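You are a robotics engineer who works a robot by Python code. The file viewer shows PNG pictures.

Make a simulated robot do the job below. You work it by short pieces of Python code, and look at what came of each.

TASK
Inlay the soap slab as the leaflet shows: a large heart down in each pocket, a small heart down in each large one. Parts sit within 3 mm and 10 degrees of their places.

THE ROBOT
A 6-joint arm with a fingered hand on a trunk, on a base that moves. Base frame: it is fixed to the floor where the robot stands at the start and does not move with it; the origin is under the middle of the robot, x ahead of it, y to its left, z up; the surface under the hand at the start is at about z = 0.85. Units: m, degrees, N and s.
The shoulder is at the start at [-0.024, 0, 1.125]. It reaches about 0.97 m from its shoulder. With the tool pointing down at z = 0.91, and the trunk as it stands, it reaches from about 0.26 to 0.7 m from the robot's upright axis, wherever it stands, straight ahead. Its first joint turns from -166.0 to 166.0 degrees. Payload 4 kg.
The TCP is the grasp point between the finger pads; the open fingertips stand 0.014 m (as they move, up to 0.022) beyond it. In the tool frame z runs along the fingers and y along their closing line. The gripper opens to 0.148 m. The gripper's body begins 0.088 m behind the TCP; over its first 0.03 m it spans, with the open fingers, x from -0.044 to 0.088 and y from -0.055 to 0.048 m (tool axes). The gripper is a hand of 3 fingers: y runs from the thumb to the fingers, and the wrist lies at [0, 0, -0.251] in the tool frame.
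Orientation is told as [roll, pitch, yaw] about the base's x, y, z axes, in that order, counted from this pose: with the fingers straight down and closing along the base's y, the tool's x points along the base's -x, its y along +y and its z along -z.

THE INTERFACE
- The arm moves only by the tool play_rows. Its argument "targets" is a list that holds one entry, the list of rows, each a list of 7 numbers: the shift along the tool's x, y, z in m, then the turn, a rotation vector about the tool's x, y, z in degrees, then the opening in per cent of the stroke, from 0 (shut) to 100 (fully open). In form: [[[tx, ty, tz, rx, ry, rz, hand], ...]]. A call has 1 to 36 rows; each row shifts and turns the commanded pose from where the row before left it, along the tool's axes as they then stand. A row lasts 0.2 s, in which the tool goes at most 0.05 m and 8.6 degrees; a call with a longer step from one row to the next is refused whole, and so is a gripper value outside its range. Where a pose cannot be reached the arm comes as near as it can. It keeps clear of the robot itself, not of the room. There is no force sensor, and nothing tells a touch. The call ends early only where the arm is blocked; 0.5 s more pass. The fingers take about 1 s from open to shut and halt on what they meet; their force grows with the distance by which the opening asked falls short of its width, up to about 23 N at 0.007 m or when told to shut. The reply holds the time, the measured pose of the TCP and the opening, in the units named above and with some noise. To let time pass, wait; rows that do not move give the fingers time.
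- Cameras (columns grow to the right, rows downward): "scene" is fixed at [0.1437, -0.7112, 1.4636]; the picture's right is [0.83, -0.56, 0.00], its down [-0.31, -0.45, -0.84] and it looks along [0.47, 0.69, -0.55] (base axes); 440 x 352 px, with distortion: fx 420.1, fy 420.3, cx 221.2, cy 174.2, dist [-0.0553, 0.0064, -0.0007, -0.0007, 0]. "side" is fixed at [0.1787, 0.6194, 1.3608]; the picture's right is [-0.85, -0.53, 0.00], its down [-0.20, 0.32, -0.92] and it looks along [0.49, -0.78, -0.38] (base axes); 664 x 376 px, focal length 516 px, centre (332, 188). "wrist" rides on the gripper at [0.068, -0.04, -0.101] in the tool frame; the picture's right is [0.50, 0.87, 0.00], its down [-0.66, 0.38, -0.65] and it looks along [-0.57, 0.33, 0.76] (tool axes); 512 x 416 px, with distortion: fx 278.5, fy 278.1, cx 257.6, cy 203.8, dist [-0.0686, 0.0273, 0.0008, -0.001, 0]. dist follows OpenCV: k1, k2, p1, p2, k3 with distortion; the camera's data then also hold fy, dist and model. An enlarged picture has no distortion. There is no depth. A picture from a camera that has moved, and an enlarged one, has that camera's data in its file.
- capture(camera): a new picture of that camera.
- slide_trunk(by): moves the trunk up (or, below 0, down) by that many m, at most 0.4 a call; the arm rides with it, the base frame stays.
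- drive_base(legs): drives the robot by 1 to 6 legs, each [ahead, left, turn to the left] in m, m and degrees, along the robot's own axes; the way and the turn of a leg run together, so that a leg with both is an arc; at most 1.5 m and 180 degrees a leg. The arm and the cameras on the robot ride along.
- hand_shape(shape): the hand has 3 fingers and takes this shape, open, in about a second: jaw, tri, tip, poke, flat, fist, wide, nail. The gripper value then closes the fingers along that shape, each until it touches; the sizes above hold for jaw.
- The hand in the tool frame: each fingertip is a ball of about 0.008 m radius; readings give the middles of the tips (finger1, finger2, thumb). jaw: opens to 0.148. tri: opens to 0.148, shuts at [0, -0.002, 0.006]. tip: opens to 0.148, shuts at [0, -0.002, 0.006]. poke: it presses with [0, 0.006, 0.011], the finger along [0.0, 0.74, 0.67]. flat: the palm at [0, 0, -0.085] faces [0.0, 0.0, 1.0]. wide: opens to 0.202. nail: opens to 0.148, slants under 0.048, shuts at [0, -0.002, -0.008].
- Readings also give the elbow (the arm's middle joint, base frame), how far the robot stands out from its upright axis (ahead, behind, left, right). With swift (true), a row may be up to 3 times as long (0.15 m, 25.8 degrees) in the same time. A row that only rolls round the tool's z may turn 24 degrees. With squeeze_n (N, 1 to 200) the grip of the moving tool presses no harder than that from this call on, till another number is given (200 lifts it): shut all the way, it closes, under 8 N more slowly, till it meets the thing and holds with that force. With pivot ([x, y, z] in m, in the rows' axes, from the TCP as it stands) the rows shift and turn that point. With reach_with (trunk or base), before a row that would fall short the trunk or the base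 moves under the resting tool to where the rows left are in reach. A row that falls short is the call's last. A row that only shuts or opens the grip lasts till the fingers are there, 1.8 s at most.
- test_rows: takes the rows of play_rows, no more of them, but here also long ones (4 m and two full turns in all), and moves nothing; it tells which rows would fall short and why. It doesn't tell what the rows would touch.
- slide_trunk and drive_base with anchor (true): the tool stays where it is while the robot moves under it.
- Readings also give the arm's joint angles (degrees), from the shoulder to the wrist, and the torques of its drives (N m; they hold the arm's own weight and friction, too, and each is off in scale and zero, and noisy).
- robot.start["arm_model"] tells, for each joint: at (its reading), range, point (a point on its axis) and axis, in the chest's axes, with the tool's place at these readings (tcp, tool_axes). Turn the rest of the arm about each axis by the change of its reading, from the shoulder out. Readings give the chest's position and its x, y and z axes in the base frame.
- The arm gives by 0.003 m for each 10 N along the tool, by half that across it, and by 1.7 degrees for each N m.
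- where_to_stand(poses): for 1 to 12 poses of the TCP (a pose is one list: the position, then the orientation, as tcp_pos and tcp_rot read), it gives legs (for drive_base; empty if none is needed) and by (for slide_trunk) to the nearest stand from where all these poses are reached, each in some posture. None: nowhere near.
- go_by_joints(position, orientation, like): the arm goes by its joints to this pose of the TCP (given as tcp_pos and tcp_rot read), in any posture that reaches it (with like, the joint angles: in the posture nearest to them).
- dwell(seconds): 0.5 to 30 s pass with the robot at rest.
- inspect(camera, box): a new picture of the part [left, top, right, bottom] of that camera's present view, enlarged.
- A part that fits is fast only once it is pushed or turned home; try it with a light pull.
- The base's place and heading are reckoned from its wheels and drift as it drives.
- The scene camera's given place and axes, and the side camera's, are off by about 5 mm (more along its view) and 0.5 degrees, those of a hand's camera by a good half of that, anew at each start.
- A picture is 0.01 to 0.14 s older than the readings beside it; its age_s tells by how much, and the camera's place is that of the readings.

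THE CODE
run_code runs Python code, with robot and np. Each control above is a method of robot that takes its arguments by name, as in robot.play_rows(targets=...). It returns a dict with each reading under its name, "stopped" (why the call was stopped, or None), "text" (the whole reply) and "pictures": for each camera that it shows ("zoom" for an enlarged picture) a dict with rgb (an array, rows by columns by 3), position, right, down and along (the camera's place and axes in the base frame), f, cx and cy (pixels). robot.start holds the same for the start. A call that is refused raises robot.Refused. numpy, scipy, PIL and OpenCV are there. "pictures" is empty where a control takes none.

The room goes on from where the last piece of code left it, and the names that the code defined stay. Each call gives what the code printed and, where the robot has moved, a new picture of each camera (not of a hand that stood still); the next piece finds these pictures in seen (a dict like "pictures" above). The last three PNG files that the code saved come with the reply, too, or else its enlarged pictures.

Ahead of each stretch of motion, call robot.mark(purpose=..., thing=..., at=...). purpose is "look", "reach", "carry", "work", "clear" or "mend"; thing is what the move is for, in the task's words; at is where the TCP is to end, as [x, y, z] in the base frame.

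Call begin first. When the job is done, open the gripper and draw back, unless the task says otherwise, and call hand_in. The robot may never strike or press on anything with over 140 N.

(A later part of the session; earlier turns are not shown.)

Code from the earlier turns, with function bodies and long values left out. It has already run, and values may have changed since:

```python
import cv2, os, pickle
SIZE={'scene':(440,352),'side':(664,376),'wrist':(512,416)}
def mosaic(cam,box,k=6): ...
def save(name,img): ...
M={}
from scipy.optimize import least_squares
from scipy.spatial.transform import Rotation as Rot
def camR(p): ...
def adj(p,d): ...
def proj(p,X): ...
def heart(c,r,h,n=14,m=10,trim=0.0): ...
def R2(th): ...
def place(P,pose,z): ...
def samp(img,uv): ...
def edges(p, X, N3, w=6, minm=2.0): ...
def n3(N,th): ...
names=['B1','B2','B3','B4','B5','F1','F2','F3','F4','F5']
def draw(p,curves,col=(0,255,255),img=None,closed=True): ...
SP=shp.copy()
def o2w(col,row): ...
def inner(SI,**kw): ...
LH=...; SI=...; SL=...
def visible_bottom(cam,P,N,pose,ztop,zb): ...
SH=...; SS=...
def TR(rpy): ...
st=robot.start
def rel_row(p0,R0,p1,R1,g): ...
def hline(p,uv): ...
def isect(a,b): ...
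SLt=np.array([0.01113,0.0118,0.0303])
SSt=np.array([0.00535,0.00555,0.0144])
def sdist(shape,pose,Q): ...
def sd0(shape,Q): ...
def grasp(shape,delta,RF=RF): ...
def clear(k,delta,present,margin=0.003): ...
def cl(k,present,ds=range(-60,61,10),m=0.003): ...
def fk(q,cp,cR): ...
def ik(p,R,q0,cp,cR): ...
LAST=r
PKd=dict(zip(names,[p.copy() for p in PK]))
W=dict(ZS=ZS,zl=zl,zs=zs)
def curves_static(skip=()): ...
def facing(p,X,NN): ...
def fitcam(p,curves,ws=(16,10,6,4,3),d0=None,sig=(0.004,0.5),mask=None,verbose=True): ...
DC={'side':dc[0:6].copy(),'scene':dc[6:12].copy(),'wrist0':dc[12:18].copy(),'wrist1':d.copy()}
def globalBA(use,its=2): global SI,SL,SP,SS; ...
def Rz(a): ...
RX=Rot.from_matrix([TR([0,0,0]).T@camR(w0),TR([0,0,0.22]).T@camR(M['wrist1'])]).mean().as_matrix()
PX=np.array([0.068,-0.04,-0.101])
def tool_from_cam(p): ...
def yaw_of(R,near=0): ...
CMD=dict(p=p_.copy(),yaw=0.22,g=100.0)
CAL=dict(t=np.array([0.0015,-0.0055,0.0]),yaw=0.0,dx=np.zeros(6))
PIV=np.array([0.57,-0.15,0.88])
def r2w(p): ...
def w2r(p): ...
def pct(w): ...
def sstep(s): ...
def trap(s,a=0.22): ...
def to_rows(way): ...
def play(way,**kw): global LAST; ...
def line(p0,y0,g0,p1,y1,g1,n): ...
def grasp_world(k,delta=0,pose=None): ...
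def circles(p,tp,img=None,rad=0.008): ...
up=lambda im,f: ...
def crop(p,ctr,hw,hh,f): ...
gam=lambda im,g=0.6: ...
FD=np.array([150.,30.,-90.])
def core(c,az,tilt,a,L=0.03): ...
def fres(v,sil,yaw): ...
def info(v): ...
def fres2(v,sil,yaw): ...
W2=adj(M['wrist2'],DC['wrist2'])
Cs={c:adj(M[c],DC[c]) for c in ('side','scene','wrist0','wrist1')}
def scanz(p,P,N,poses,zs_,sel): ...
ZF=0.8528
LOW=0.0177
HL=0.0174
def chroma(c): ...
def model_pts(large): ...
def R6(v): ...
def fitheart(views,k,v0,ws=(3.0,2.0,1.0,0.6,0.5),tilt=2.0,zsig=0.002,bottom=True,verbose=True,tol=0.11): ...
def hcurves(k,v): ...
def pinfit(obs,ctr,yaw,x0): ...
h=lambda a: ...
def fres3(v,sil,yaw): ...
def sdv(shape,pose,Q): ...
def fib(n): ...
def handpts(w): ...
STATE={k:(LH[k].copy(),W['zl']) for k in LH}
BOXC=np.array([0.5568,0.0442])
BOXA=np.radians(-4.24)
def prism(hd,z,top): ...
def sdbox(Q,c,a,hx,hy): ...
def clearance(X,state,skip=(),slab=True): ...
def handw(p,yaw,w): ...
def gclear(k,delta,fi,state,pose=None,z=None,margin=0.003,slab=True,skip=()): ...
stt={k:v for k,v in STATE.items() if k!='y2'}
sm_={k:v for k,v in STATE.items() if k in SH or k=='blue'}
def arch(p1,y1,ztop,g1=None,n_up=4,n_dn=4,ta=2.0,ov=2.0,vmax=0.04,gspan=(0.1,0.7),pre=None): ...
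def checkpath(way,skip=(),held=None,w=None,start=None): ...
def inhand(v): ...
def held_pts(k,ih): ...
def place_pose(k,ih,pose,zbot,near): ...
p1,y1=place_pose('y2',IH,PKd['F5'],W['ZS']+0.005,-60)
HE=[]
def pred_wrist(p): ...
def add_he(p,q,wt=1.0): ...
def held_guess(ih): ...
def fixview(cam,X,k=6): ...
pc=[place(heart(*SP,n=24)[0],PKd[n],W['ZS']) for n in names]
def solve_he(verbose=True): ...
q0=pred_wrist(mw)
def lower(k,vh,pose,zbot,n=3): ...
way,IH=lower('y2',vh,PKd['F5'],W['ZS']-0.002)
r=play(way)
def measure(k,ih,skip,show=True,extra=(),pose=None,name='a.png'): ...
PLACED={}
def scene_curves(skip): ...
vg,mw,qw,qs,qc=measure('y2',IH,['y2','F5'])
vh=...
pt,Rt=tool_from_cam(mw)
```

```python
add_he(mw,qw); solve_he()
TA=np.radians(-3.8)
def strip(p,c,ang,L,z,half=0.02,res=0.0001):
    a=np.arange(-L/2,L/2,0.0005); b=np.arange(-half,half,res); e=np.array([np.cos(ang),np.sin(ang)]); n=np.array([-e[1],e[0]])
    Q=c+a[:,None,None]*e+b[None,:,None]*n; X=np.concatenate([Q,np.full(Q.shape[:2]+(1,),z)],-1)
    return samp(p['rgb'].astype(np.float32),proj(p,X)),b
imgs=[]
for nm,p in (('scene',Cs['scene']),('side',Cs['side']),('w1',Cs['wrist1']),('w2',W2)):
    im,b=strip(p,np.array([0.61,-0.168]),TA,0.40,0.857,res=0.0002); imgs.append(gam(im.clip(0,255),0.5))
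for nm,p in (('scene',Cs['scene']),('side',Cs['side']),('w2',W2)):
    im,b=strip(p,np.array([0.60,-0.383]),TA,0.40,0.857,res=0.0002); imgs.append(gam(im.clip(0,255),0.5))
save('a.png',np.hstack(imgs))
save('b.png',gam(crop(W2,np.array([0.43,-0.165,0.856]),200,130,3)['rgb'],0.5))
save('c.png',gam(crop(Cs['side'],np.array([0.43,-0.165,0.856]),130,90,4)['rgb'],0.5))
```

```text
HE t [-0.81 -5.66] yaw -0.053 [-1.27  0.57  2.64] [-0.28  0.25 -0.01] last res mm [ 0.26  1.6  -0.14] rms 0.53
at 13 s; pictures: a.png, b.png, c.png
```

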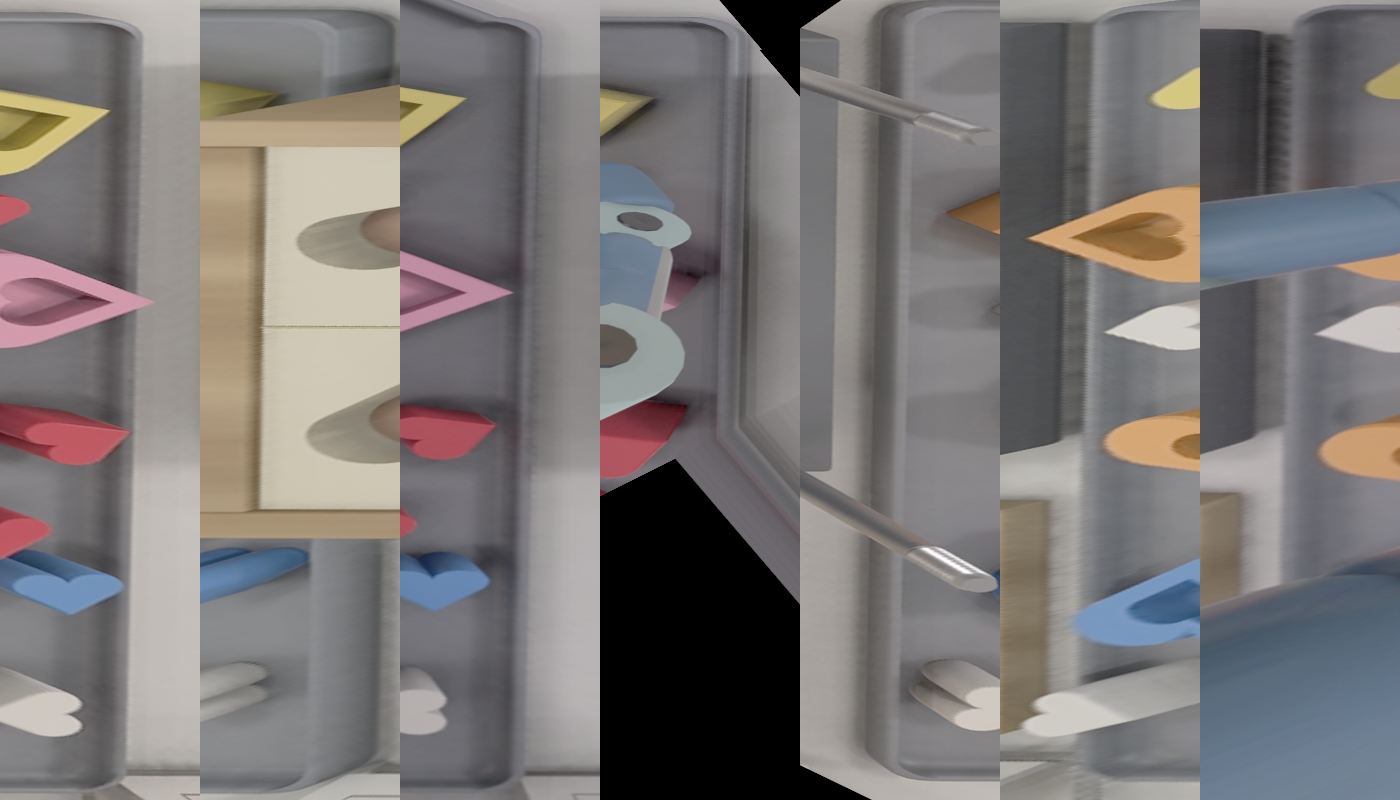

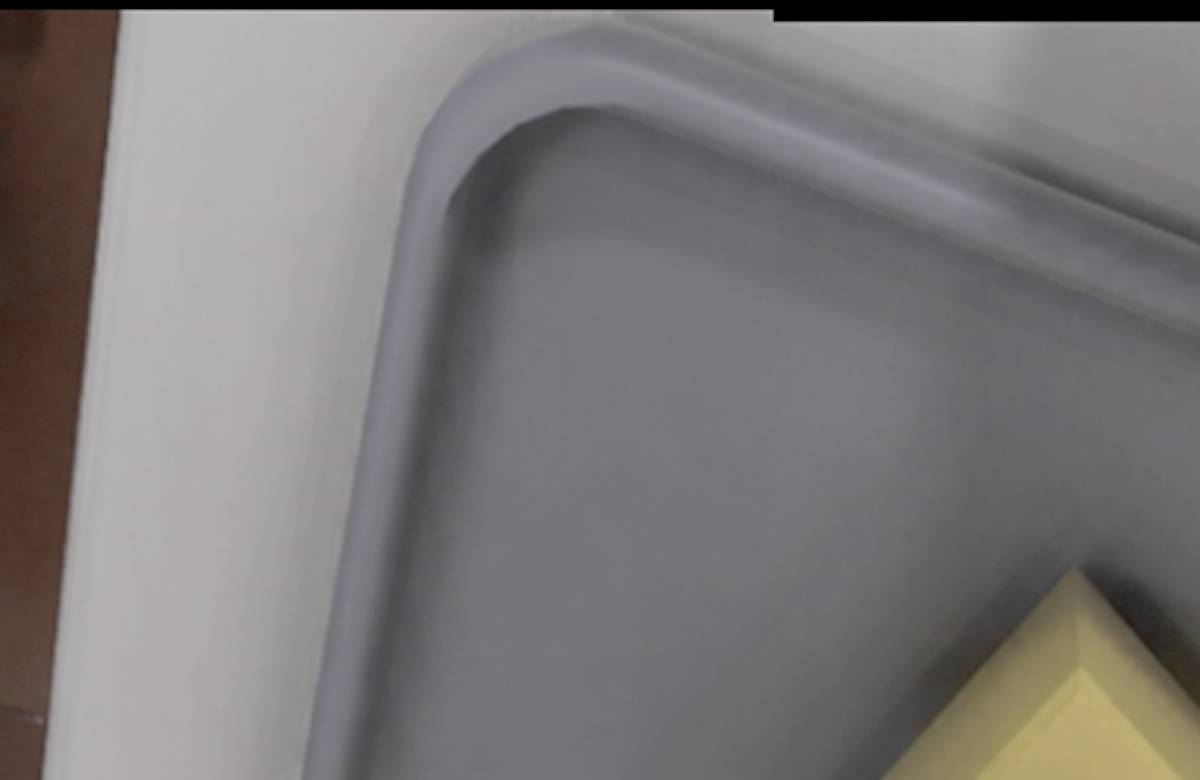

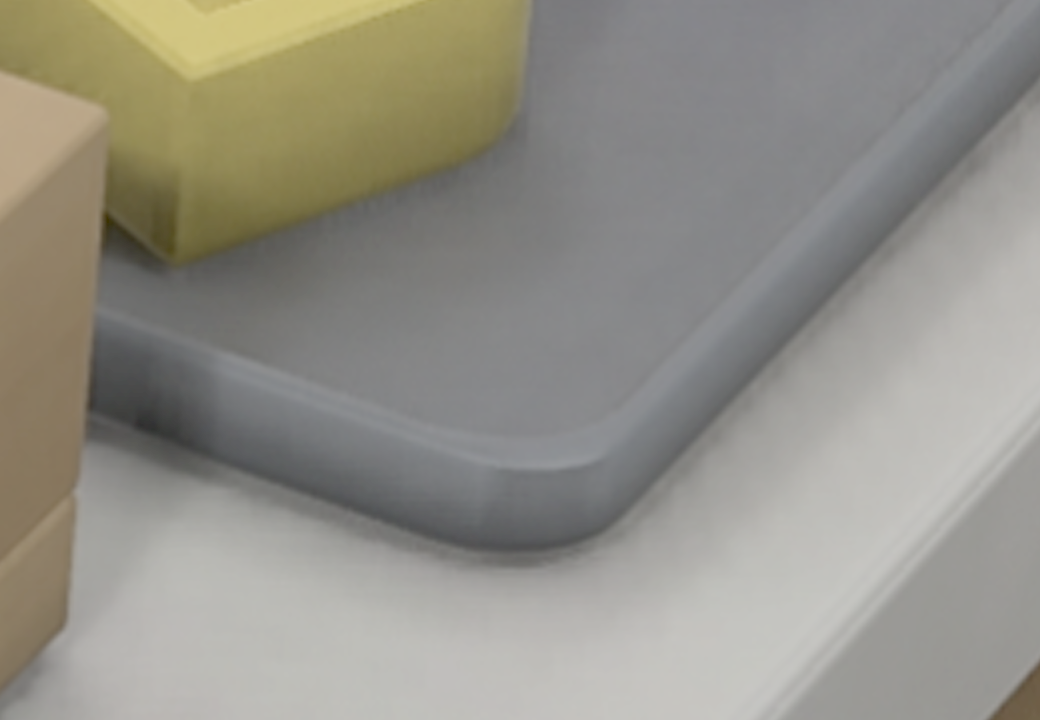

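```python
def clearance(X,state,skip=(),slab=True):
    out=[]; Q=X[:,:2]; z=X[:,2]
    for k,(po,top) in state.items():
        if k in skip: continue
        m=(z<top+0.03)&(abs(Q[:,0]-po[0])<0.06)&(abs(Q[:,1]-po[1])<0.06)
        if m.any(): out.append((prism(sdv(SLt if k in LH else SSt,po,Q[m]),z[m],top).min(),k))
    bx=sdbox(Q,BOXC,BOXA,0.0965,0.1735)
    if slab: out.append((prism(bx,z,W['ZS']).min(),'slab'))
    out.append((prism(abs(bx+0.006)-0.006,z,0.8945).min(),'box'))
    for c in ((0.615,-0.421),(0.423,-0.408)): out.append((prism(np.hypot(*(Q-c).T)-0.004,z,0.944).min(),'stud'))
    out.append((prism(sdbox(Q,np.array([0.513,-0.53]),BOXA,0.115,0.125),z,0.866).min(),'plate'))
    q=(Q-[0.807,-0.178])@R2(BOXA); dl=(-q[:,0]*0.875+(z-0.85)*0.484); out.append((np.hypot(np.maximum(dl,0),np.maximum(-q[:,1]-0.005,0)).min(),'leaflet'))
    q=(Q-[0.783,-0.409])@R2(BOXA); dl=(-q[:,0]*0.875+(z-0.85)*0.484); out.append((np.hypot(np.maximum(dl,0),np.maximum(q[:,1]-0.005,0)).min(),'leaflet2'))
    tr=sdbox(Q,np.array([0.6045,-0.2727]),np.radians(-4.3),0.1925,0.1115); out.append((prism(abs(tr+0.0015)-0.0016,z,0.8577).min(),'rim'))
    out.sort(); return out
# check the rim model on a picture
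cr=np.array([[1,1],[1,-1],[-1,-1],[-1,1]])
rimc=[place(cr*[0.1925-o,0.1115-o],[0.6045,-0.2727,np.radians(-4.3)],0.8575) for o in (0,0.003)]+[place(cr*[0.0965-o,0.1735-o],[*BOXC,BOXA],0.8945) for o in (0,0.012)]
save('a.png',gam(draw(Cs['scene'],rimc))); save('b.png',gam(draw(Cs['wrist1'],rimc)))
for k in ('y1','p2','o2','v2'):
    st2={**sm_,k:STATE[k]}
    print(k,[gclear(k,0,fi,st2) for fi in range(3)],sorted([(gclear(k,d,fi,st2),d,fi) for d in range(-50,51,10) for fi in range(3)],reverse=True)[:7])
for k in ('w1','b1','r1','r2','r3','w2','w4'):
    print(k,[gclear(k,0,fi,sm_) for fi in range(3)],sorted([(gclear(k,d,fi,sm_),d,fi) for d in range(-60,51,10) for fi in range(3)],reverse=True)[:6])
```

```text
y1 [(2.5, 'rim'), (2.2, 'blue'), (2.2, 'blue')] [((3.7, 'blue'), -40, 0), ((3.4, 'rim'), -50, 0), ((2.5, 'rim'), 0, 0), ((2.2, 'blue'), 0, 2), ((2.2, 'blue'), 0, 1), ((1.4, 'w3'), -40, 2), ((1.4, 'w3'), -40, 1)]
p2 [(-5.5, 'r4'), (-5.5, 'r4'), (-4.5, 'r4')] [((0.2, 'rim'), -20, 2), ((-0.8, 'gs'), -20, 1), ((-0.8, 'gs'), -20, 0), ((-0.9, 'rim'), -30, 1), ((-1.0, 'rim'), -40, 2), ((-1.0, 'rim'), -40, 0), ((-1.0, 'rim'), -50, 1)]
o2 [(3.8, 'w2'), (4.4, 'w2'), (3.8, 'w2')] [((6.0, 'rim'), -10, 1), ((5.8, 'rim'), -10, 2), ((5.8, 'rim'), -10, 0), ((4.4, 'w2'), 0, 1), ((3.8, 'w2'), 0, 2), ((3.8, 'w2'), 0, 0), ((2.6, 'rim'), -20, 1)]
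v2 [(5.4, 'rim'), (5.4, 'rim'), (6.1, 'rim')] [((6.1, 'rim'), 10, 2), ((6.1, 'rim'), 0, 2), ((5.5, 'rim'), 10, 1), ((5.5, 'rim'), 10, 0), ((5.4, 'rim'), 0, 1), ((5.4, 'rim'), 0, 0), ((3.8, 'rim'), -10, 2)]
w1 [(-1.5, 'rim'), (-1.5, 'rim'), (-1.0, 'rim')] [((2.8, 'rim'), -60, 2), ((2.7, 'rim'), -60, 1), ((2.7, 'rim'), -60, 0), ((0.5, 'rim'), 50, 2), ((0.5, 'rim'), -50, 1), ((0.5, 'rim'), -50, 0)]
b1 [(-4.5, 'r1'), (-4.5, 'r1'), (-3.7, 'r1')] [((0.0, 'rim'), -30, 2), ((0.0, 'rim'), -30, 0), ((-0.4, 'rim'), -30, 1), ((-0.8, 'rim'), -20, 2), ((-0.8, 'rim'), -20, 0), ((-1.0, 'rim'), -50, 2)]
r1 [(-2.1, 'b1'), (-1.3, 'b1'), (-2.1, 'b1')] [((2.2, 'b1'), 10, 1), ((1.7, 'rim'), 20, 1), ((1.5, 'rim'), 10, 2), ((1.5, 'rim'), 10, 0), ((1.2, 'rim'), 20, 2), ((1.2, 'rim'), 20, 0)]
r2 [(-1.4, 'rim'), (-1.1, 'rim'), (-1.1, 'rim')] [((-1.1, 'rim'), 0, 2), ((-1.1, 'rim'), 0, 1), ((-1.2, 'rim'), 30, 0), ((-1.3, 'rim'), 10, 2), ((-1.3, 'rim'), 10, 1), ((-1.3, 'rim'), -20, 2)]
r3 [(6.5, 'gs'), (2.4, 'gs'), (2.4, 'gs')] [((11.8, 'gs'), -40, 2), ((11.4, 'rim'), -40, 1), ((11.4, 'rim'), -40, 0), ((11.2, 'gs'), -30, 0), ((10.5, 'rim'), -50, 2), ((8.6, 'gs'), -20, 0)]
w2 [(7.0, 'rim'), (5.4, 'rim'), (5.4, 'rim')] [((8.7, 'rim'), -10, 1), ((8.0, 'rim'), -10, 2), ((8.0, 'rim'), -10, 0), ((7.0, 'rim'), 0, 0), ((6.3, 'rim'), -20, 1), ((5.4, 'rim'), 0, 2)]
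w4 [(-1.5, 'rim'), (-1.5, 'rim'), (-1.5, 'rim')] [((-1.0, 'rim'), 10, 2), ((-1.1, 'rim'), -20, 2), ((-1.3, 'rim'), 40, 2), ((-1.3, 'rim'), -20, 1), ((-1.3, 'rim'), -20, 0), ((-1.4, 'rim'), 30, 2)]
at 13 s; pictures: a.png, b.png
```

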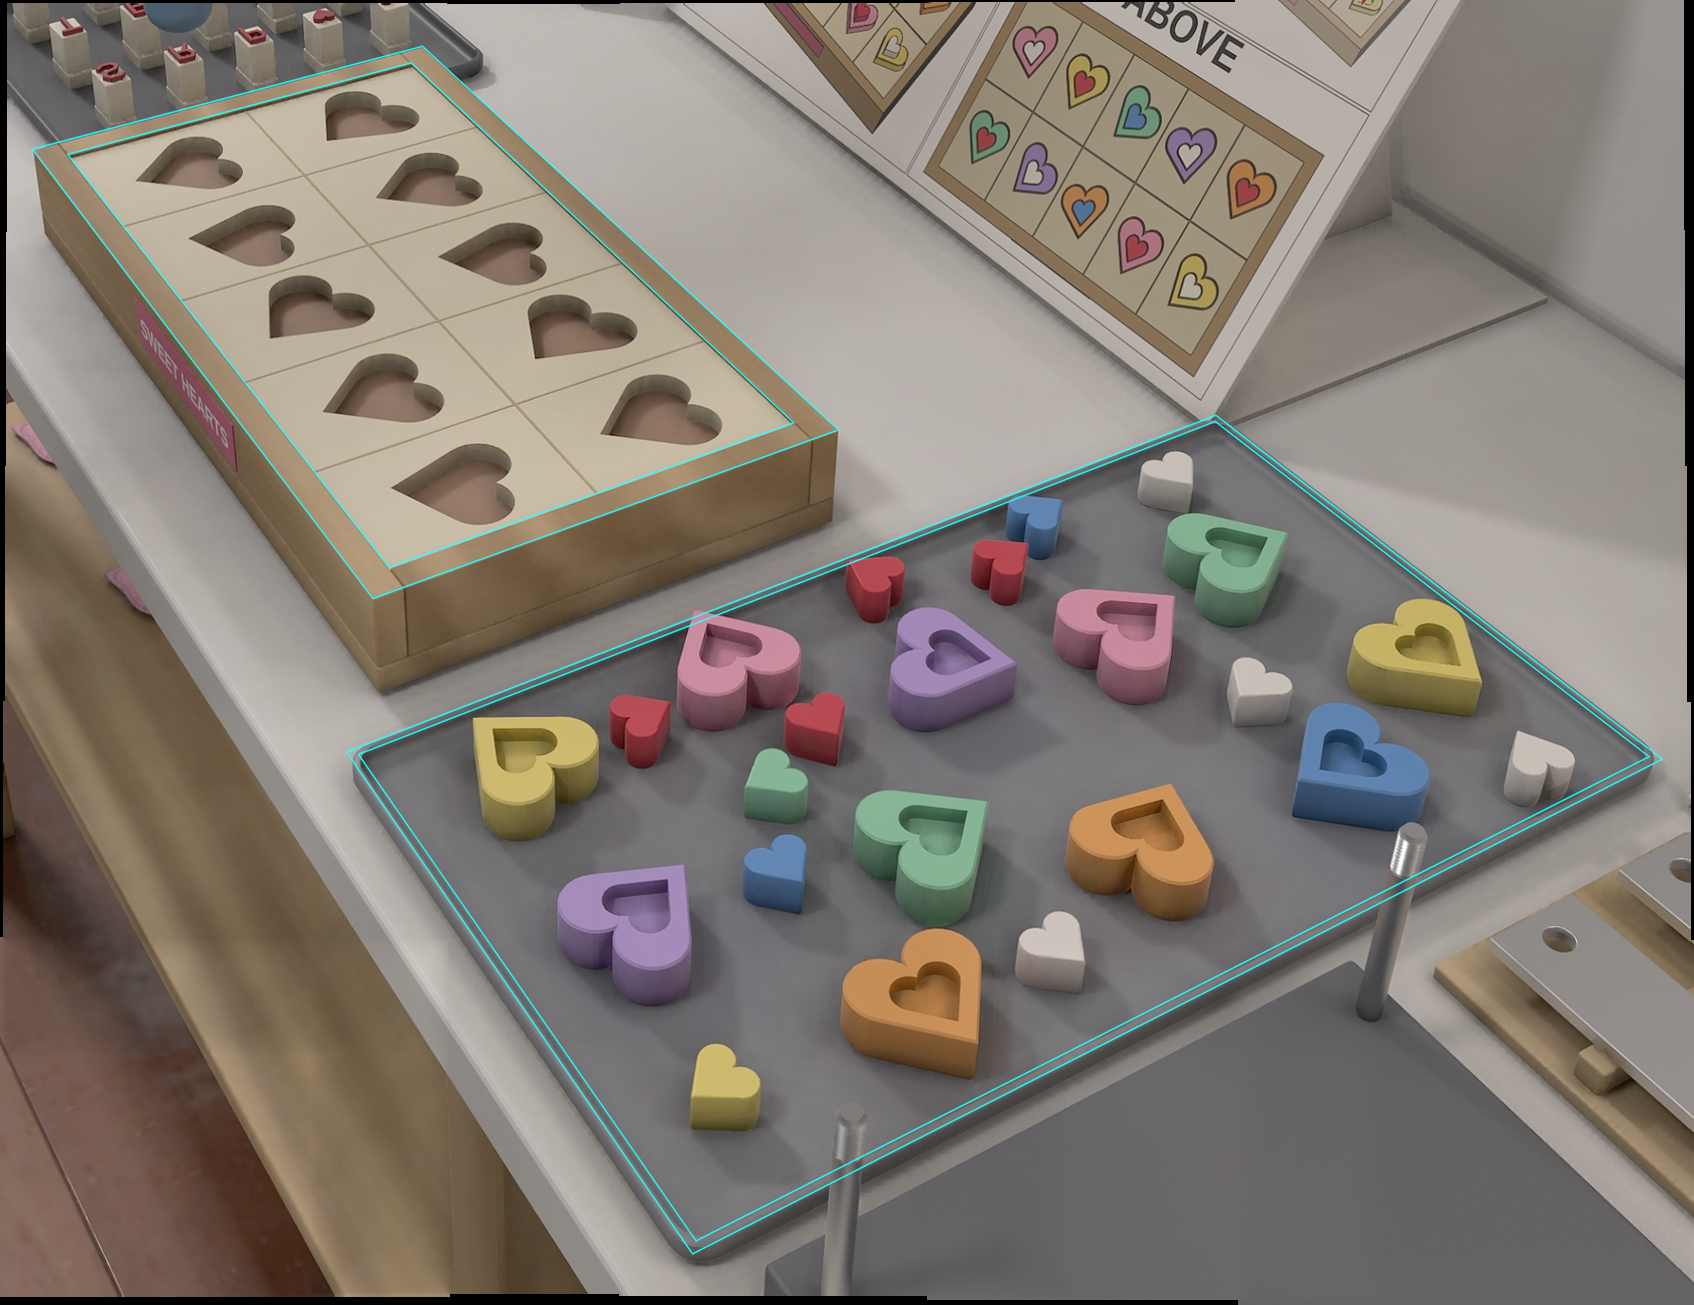

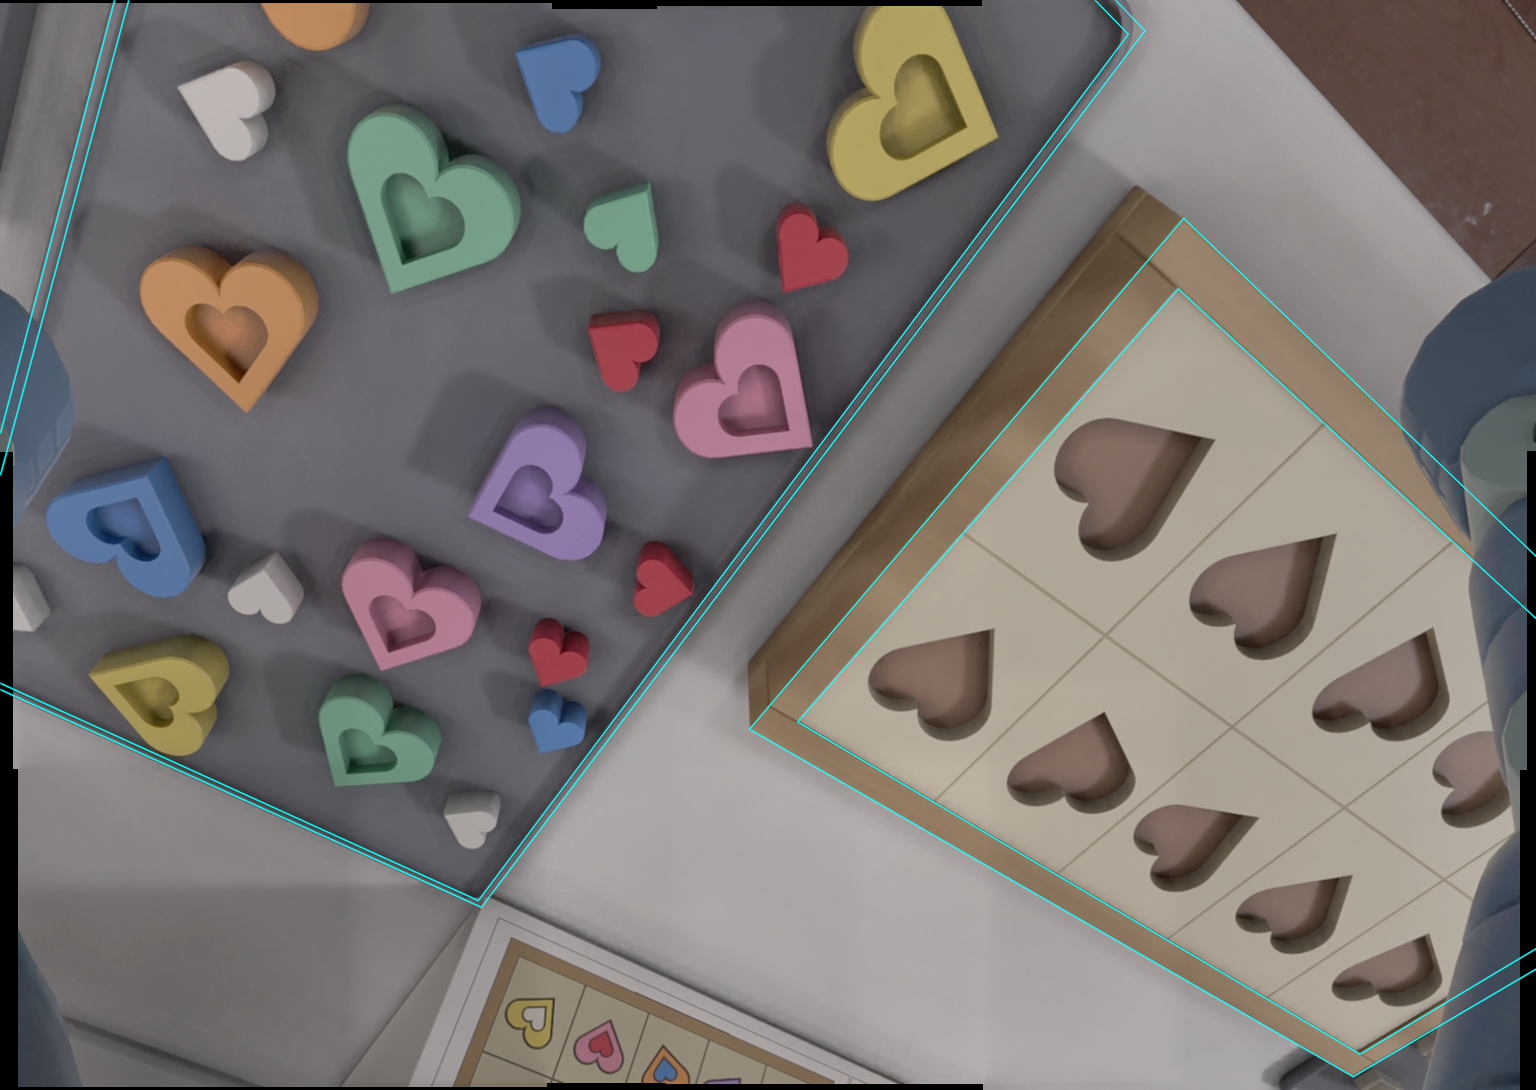

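```python
cp1=np.array(LAST['chest position']); cR1=np.array(LAST['chest axes']).T
def j70(p): return ik(w2r(p),TR([0,0,0]),st['joint angles'],cp1,cR1)[0][6]
def cdict(k,delta,fi,state,pose=None,z=None,margin=0.003,slab=True):
    xy,th,wd=grasp_world(k,delta,pose); z=z or (ZF+LOW+(0.003 if k in LH else 0.0015))
    X=np.vstack([handw(np.r_[xy,z],th-FD[fi],wd+m) for m in (0,2*margin)])
    return {n:c for c,n in clearance(X,state,skip=(k,),slab=slab)}
TGT={'p':['B1','F4'],'y':['B2'],'g':['B3','F1'],'v':['B4','F2'],'o':['B5','F3']}
todo=[k for k in LH if k not in('blue','y2')]
DS=[-30,-20,-10,0,10,20]
PICK={(k,d,fi):cdict(k,d,fi,stt) for k in todo for d in DS for fi in range(3)}
_LH=dict(LH); pst={n:(PKd[n],W['ZS']+0.0096) for n in names}
for n in names: LH[n]=PKd[n]
PLC={(n,d,fi):cdict(n,d,fi,pst,pose=PKd[n],z=W['ZS']+LOW,slab=False,margin=0.0025) for n in names for d in DS for fi in range(3)}
for n in names: del LH[n]
J0={k:j70(np.r_[LH[k][:2],0.88]) for k in todo}; J0.update({n:j70(np.r_[PKd[n][:2],0.92]) for n in names})
wrap=lambda a:(a+180)%360-180
def tcost(a,b,dy): return max(np.linalg.norm(a-b)/0.2,abs(dy)/41)+0.15*abs(dy)/41
def pen(c,need=0.004): return 0 if c>=need else (need-c)*1e3*0.8+(8 if c<0.0015 else 0)
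beam=[(0,[],CMD['yaw'],PKd['F5'][:2],frozenset(),frozenset(['F5']))]
for step in range(9):
    nb={}
    for cost,seq,yw_,pos,done,filled in beam:
        for k in todo:
            if k in done: continue
            for d in DS:
                for fi in range(3):
                    c1=min(c for n,c in PICK[k,d,fi].items() if n not in done)
                    if c1<(-0.001 if k=='p2' else 0.0015): continue
                    for n in TGT[k[0]]:
                        if n in filled: continue
                        c2=min(c for m,c in PLC[n,d,fi].items() if m not in names or m in filled)
                        if c2<0.0005: continue
                        yg0=wrap(np.degrees(LH[k][2])+d-FD[fi]); dl=wrap(np.degrees(PKd[n][2]-LH[k][2]))
                        for yg in (yg0-360,yg0):
                            if abs(J0[k]-yg)>165: continue
                            for yp in (yg+dl,yg+dl-360*np.sign(dl)):
                                if abs(J0[n]-yp)>165 or abs(yp-yg)>200: continue
                                c=cost+tcost(pos,LH[k][:2],yg-yw_)+tcost(LH[k][:2],PKd[n][:2],yp-yg)+pen(c1)+pen(c2,0.003)+abs(d)*0.12+(0 if fi==1 else 0.3)
                                key=(done|{k},filled|{n},round(yp/10),n)
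                                if key not in nb or nb[key][0]>c: nb[key]=(c,seq+[(k,n,d,fi,round(yg,1),round(yp,1),round(c1*1e3,1),round(c2*1e3,1))],yp,PKd[n][:2],done|{k},filled|{n})
    groups={}
    for b in sorted(nb.values(),key=lambda b:b[0]):
        g=groups.setdefault((b[4],b[5]),[]); 
        if len(g)<3: g.append(b)
    beam=[b for g in groups.values() for b in g]
    print(step,len(nb),len(beam))
beam.sort(key=lambda b:b[0])
for b in beam[:3]:
    print(round(b[0],1))
    for s_ in b[1]: print('  ',[a if isinstance(a,(str,int)) else float(a) for a in s_])
```

```text
0 78 44
1 1015 308
2 5104 1023
3 12579 1857
4 16212 1857
5 11245 1023
6 4188 309
7 785 48
8 58 3
74.3
   ['p2', 'F4', -20, 2, -25.0, 65.8, 0.2, 11.1]
   ['o2', 'F3', -10, 1, 48.5, -19.2, 6.0, 7.4]
   ['v1', 'B4', 0, 0, -16.1, -129.2, 5.8, 5.7]
   ['v2', 'F2', 0, 1, -194.0, -59.2, 5.4, 10.9]
   ['o1', 'B5', -10, 2, -72.9, 75.8, 2.0, 2.9]
   ['p1', 'B1', 20, 0, 51.0, -109.2, 2.0, 3.8]
   ['g1', 'B3', 0, 2, -103.5, 60.7, 3.9, 6.6]
   ['y1', 'B2', 0, 1, 62.3, -34.2, 2.2, 3.4]
   ['g2', 'F1', 10, 2, -81.8, 95.8, 7.0, 3.6]
74.4
   ['v2', 'F2', 0, 2, -74.0, 60.8, 6.1, 9.4]
   ['v1', 'B4', 0, 0, -16.1, -129.2, 4.9, 5.7]
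   ['g1', 'B3', 0, 2, -103.5, 60.7, 3.9, 6.6]
   ['o2', 'B5', -10, 1, 48.5, -44.2, 6.0, 2.7]
   ['p2', 'F4', -20, 2, -25.0, 65.8, 0.2, 11.1]
   ['g2', 'F1', 10, 0, 38.2, -144.2, 4.7, 3.8]
   ['p1', 'B1', 20, 1, -189.0, 10.8, 4.4, 3.8]
   ['y1', 'B2', 0, 0, -57.7, -154.2, 2.5, 3.4]
   ['o1', 'F3', 0, 1, -182.9, -9.2, 2.0, 3.8]
74.4
   ['v2', 'F2', 0, 2, -74.0, 60.8, 6.1, 9.4]
   ['v1', 'B4', 0, 0, -16.1, -129.2, 4.9, 5.7]
   ['o1', 'B5', -10, 2, -72.9, 75.8, 2.0, 2.9]
   ['p1', 'B1', 20, 0, 51.0, -109.2, 2.0, 3.8]
   ['g1', 'B3', 0, 2, -103.5, 60.7, 3.9, 6.6]
   ['y1', 'B2', 0, 1, 62.3, -34.2, 2.2, 3.4]
   ['p2', 'F4', -20, 2, -25.0, 65.8, 0.2, 11.1]
   ['o2', 'F3', -10, 1, 48.5, -19.2, 6.0, 7.4]
   ['g2', 'F1', 10, 0, 38.2, -144.2, 4.7, 3.8]
at 13 s; pictures: none, as the robot has not moved
```

```python
PLAN=[tuple(s_) for s_ in beam[1][1]]
def release(k,n,w,thing):
    robot.mark(purpose='clear',thing=thing,at=[float(a) for a in CMD['p']])
    r=play([(CMD['p'].copy(),CMD['yaw'],pct(w))]); print(r['fingertips'])
def seated(k,n,pose,ztop,save_as='a.png'):
    vg=np.array([*pose[:2],ztop,0,0,pose[2]])
    mw=mosaic('wrist',[60,20,460,330],k=3)
    qw,d=fitcam(pred_wrist(mw),scene_curves([k,n]),ws=(10,6,4,3),sig=(0.002,0.3))
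    qs,qc=fixview('side',vg[:3]),fixview('scene',vg[:3])
    v=fitheart([qw,qs,qc],k,vg,ws=(2.5,1.5,1,0.6,0.5),bottom=False,zsig=0.003)
    print('  off place mm',((v[:3]-vg[:3])*1e3).round(2),'deg',np.degrees(v[5]-vg[5]).round(1))
    panel([qw,qs,qc],hcurves(k,v)[:-1],v[:3],save_as)
    return v
def panel(views,curves,ctr,name,mm=45,px=560):
    ims=[]
    for p in views:
        hw=p['f']*mm*1e-3/((ctr-p['position'])@p['along']); q=crop(p,ctr,hw,hw*0.8,px/2/hw); q['rgb']=gam(q['rgb'],0.7)
        ims.append(cv2.resize(draw(q,curves),(px,int(px*0.8))))
    save(name,np.hstack(ims))
release('y2','F5',0.039,'large yellow heart')
ZSEAT=W['ZS']-0.0079+HL
v=seated('y2','F5',PKd['F5'],ZSEAT)
```

```text
t 14.4 err mm [-1.7 -1.2  0.2] tilt [0.0, -0.1] yaw err -0.08 width 0.0391 j7 -7.7
[[0.0234, 0.0143, 0.0063], [-0.0232, 0.0145, 0.0064], [0.0003, -0.0283, 0.0064]]
fitcam n 276 med 0.16 [ 1.34 -0.31 -0.35] [0.06 0.07 0.03]
y2 pos [512.94 -85.66 902.42] tilt [0.1 0.4] yaw -28.99 n [64, 61, 57] med mm 0.05 sd [0.02 0.02 0.02] [0.1 0.1 0.1]
  off place mm [0.51 0.08 0.45] deg 0.2
at 14 s; pictures: scene, wrist, side, a.png
```

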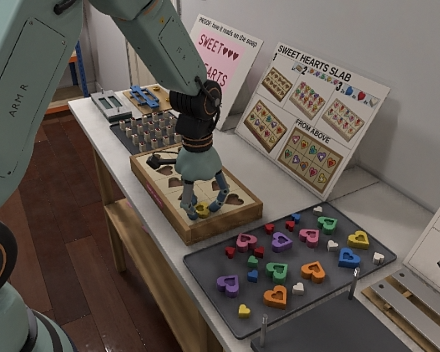

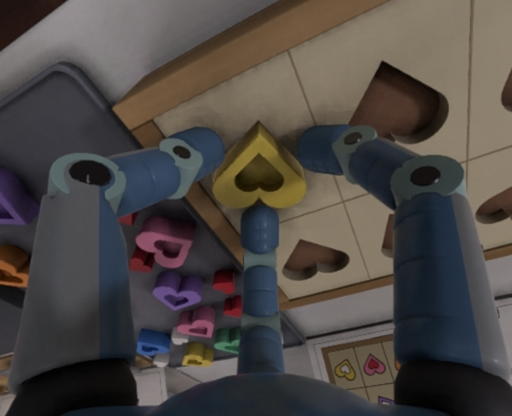

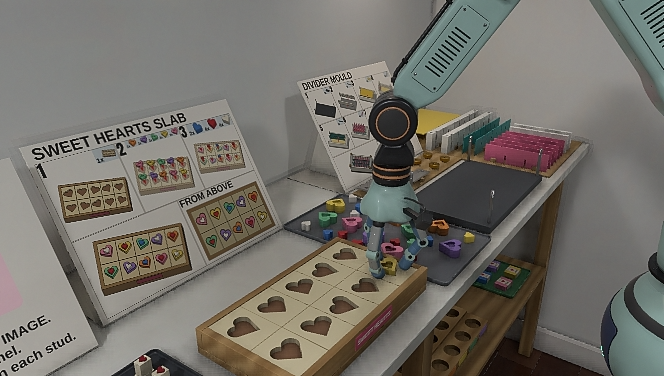

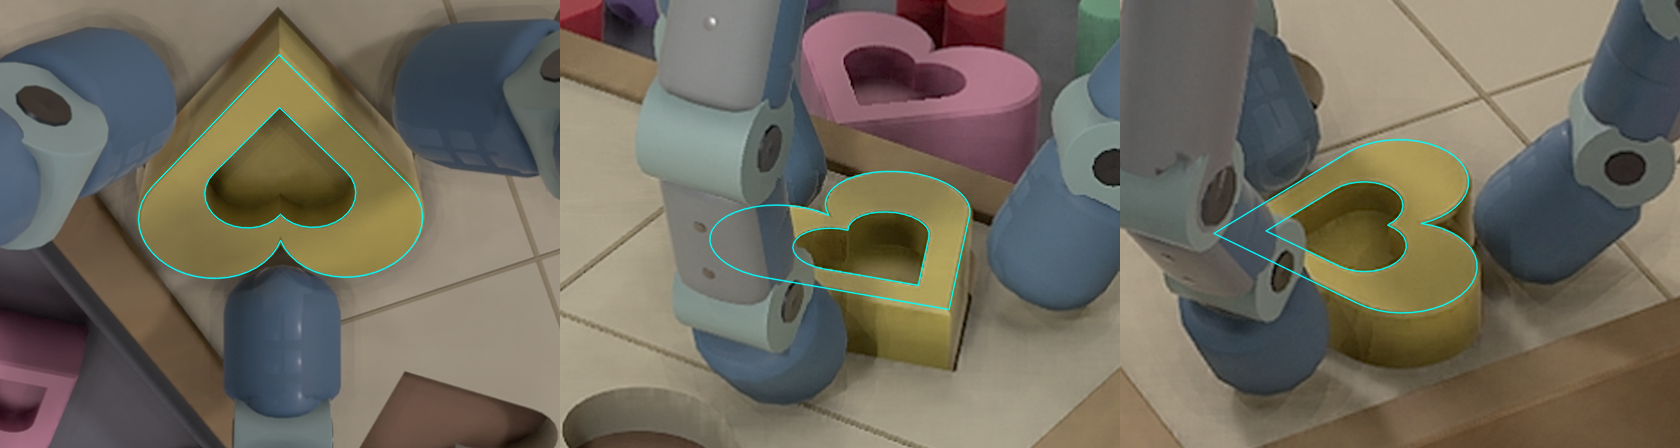

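```python
def commit(k,n,v): STATE[k]=(np.array([v[0],v[1],v[5]]),v[2]); PLACED[k]=n
commit('y2','F5',v); ZSEAT=0.9024
CN={'y':'yellow','g':'green','p':'pink','v':'purple','o':'orange','r':'red','b':'blue','w':'white'}
def thing(k): return ('large ' if k in LH else 'small ')+CN[k[0]]+' heart'
def plan_pick(k,d,fi,yg,margin=0.003,h=None,off=(0,0),ztop=0.94,**kw):
    xy,th,wd=grasp_world(k,d,STATE[k][0]); h=h if h is not None else (0.003 if k in LH else 0.0012)
    y=th-FD[fi]-CAL['yaw']; y=yg+wrap(y-yg); p=w2r(np.r_[xy+off,ZF+h+LOW])
    a=dict(n_up=3,ta=1.5,n_dn=6,ov=3.0); a.update(kw)
    way=arch(p,y,ztop,g1=pct(wd+2*margin),**a); checkpath(way)
    rows=np.array(to_rows(way)); print(k,'rows',len(rows),np.linalg.norm(rows[:,:3],axis=1).max().round(3),abs(rows[:,5]).max().round(1),robot.test_rows(targets=[rows.tolist()[:36]])['text'].split('\n')[0])
    return way
k,n,d,fi,yg,yp=PLAN[0][:6]; way=plan_pick(k,d,fi,yg)
```

```text
clear 2slab 8y2 15y2 19y2 22y2 35box 55box 50rim 21v2 8v2 3v2 3v2
v2 rows 12 0.035 2.6 every row is in reach
at 14 s; pictures: scene, wrist, side
```

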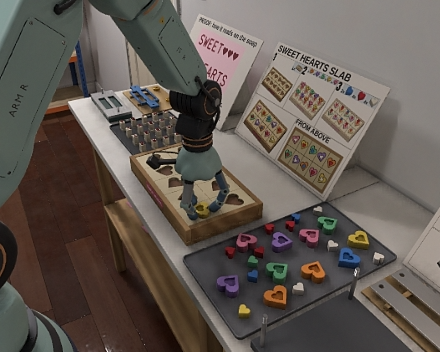

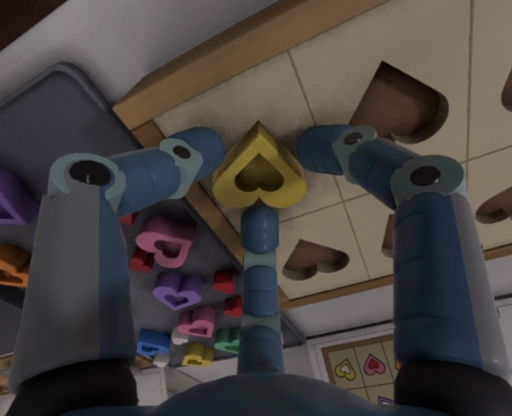

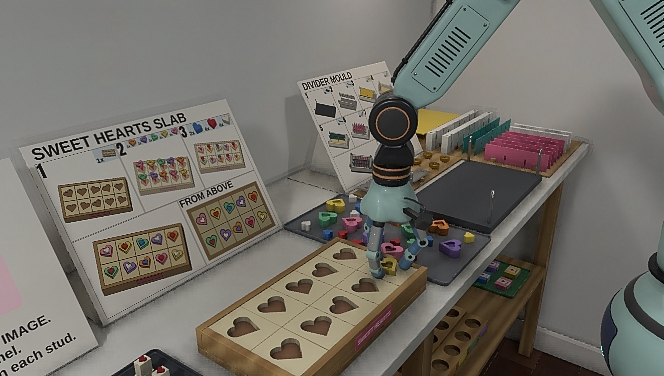

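```python
def do_pick(k,way,sq=8,close=True):
    robot.mark(purpose='reach',thing=thing(k),at=[float(a) for a in way[-1][0]])
    w2=way+([way[-1],(way[-1][0],way[-1][1],0.0)] if close else [])
    r=play(w2,squeeze_n=sq); print(r['fingertips'])
    if close: return look_held(k,np.array([*STATE[k][0][:2],STATE[k][1]+0.0005,0,0,STATE[k][0][2]]),[k])
def look_held(k,vg,skip,bottom=True,name='a.png',ws=(2.5,1.5,1,0.6,0.5),he=True):
    global VIEWS
    mw=mosaic('wrist',[60,20,460,330],k=3)
    qw,d=fitcam(pred_wrist(mw),scene_curves(skip),ws=(10,6,4,3),sig=(0.002,0.3))
    if he: add_he(mw,qw)
    qs,qc=fixview('side',vg[:3]),fixview('scene',vg[:3]); VIEWS=[qw,qs,qc]
    v1=fitheart([qw],k,vg,ws=ws,bottom=bottom); v=fitheart([qw,qs,qc],k,v1,ws=(1,0.6,0.5),bottom=bottom)
    print('  off guess mm',((v[:3]-vg[:3])*1e3).round(2),'deg',np.degrees(v[5]-vg[5]).round(1))
    cw=qw['position']; Rw=camR(qw)@Rot.from_rotvec(CAL['dx'][3:]).as_matrix().T; Rt=Rw@RX.T; pt=cw-Rw@CAL['dx'][:3]-Rt@PX
    print('  hand off aim mm',((pt-r2w(CMD['p']))*1e3).round(2),'yaw',round(yaw_of(Rt,CMD['yaw'])-CMD['yaw']-CAL['yaw'],2))
    ERR.append((CMD['p'].copy(),CMD['yaw'],pt-r2w(CMD['p'])))
    panel([qw,qs,qc],hcurves(k,v)[:None if bottom else -1],v[:3],name,mm=45 if k in LH else 30)
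    return v
ERR=[]
vh=do_pick(k,way)
def plan_carry(k,vh,pose,zbot,yp,ztop=0.942,**kw):
    global IH
    IH=inhand(vh); p1,y1=place_pose(k,IH,pose,zbot,yp)
    a=dict(n_up=4,ta=2.2,n_dn=3,ov=1.5); a.update(kw)
    way=arch(p1,y1,ztop,**a); checkpath(way,skip=(k,),held=held_pts(k,IH),w=LAST['grip_width'])
    rows=np.array(to_rows(way)); print(k,'rows',len(rows),np.linalg.norm(rows[:,:3],axis=1).max().round(3),abs(rows[:,5]).max().round(1),robot.test_rows(targets=[rows.tolist()[:36]])['text'].split('\n')[0])
    return way
way=plan_carry(k,vh,PKd[n],W['ZS']+0.005,yp)
```

```text
t 19.3 err mm [2.  0.6 7.5] tilt [0.7, 1.0] yaw err 0.17 width 0.0092 j7 -27.7
[[0.0229, 0.0128, 0.0007], [-0.0078, 0.0045, 0.0059], [0.0007, -0.0034, 0.0048]]
fitcam n 178 med 0.17 [1.74 0.4  0.75] [-0.01 -0.14 -0.08]
v2 pos [ 446.78 -267.78  871.77] tilt [26.3 -3.1] yaw -164.54 n [16] med mm 0.049 sd [1.27 0.83 2.74] [3.9 2.  1.1]
v2 pos [ 447.13 -267.2   870.42] tilt [32.2 -4.4] yaw -164.92 n [14, 2, 12] med mm 0.088 sd [0.09 0.1  0.17] [0.6 0.4 0.3]
  off guess mm [-2.91  2.76 -0.29] deg -0.9
  hand off aim mm [2.32 0.88 7.88] yaw 0.21
clear 15b2 22b2 40b2 57rim 65rim 61box 46box 35box 25box 18box 10y2 10y2 10y2 17y2 20slab 20slab 20slab 20slab 20slab 20slab 13slab -1slab -8slab
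v2 rows 23 0.024 8.0 every row is in reach
at 19 s; pictures: scene, wrist, side, a.png
```

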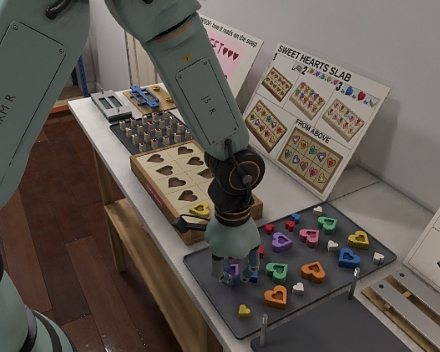

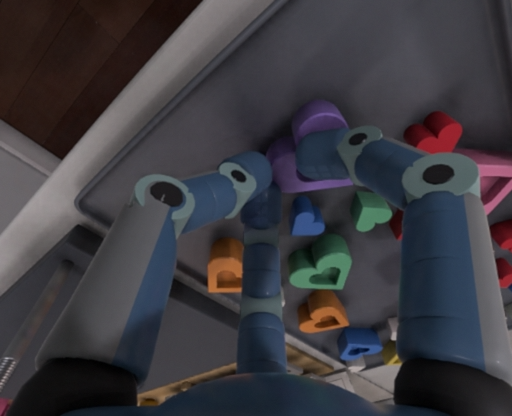

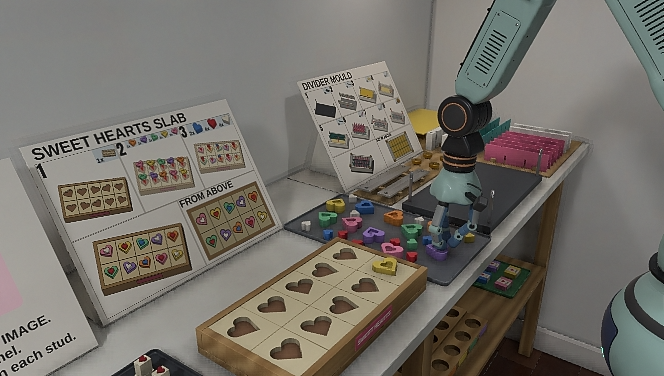

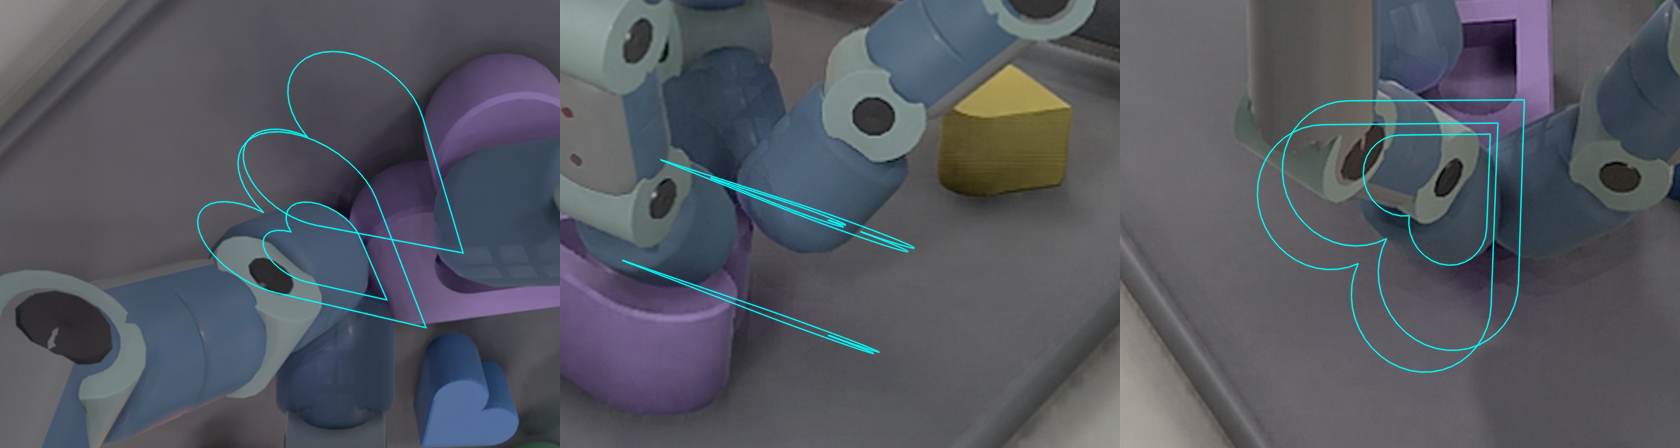

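```python
HE.pop(); ERR.pop()
print(LAST['text'])
qw,qs,qc=VIEWS
m1=adj(mosaic('side',[395,205,500,275],k=6),DC['side']); m2=adj(mosaic('scene',[195,245,290,320],k=6),DC['scene'])
cur=[place(heart(*SL,n=20)[0],*STATE[k_]) for k_ in ('v2','p2','g2','o2')]+[place(heart(*SS,n=20)[0],*STATE[k_]) for k_ in ('b2','ys','r3','gs')]
save('a.png',gam(draw(qw,cur))); save('b.png',gam(up(draw(m1,cur),2))); save('c.png',gam(up(draw(m2,cur),2)))
```

```text
t: 19.3
tcp_pos: [0.4598, -0.2619, 0.881]
tcp_rot: [0.7, 1.0, -73.8]
grip_width: 0.0092
shape: jaw
fingertips: [[0.0229, 0.0128, 0.0007], [-0.0078, 0.0045, 0.0059], [0.0007, -0.0034, 0.0048]]
joint angles: [7.0, 21.6, 0.0, 127.7, 5.1, 23.0, -27.7]
joint torques: [3.08, -4.68, -0.04, 0.68, -0.89, -0.02, 0.08]
elbow: [0.2883, -0.2415, 1.4329]
joints allow a turn about the tool's z of: [190.0, -150.0]
trunk travel left (down, up): [-0.275, 0.042]
robot x, y, heading: [0.0992, -0.2238, 0.1]
stands out: [0.411, 0.278, 0.362, 0.26]
chest position: [0.0437, -0.2208, 1.1296]
chest axes: [[0.9913, 0.0041, -0.1313], [-0.0042, 1.0, -0.0005], [0.1313, 0.001, 0.9913]]
at 19 s; pictures: a.png, b.png, c.png
```

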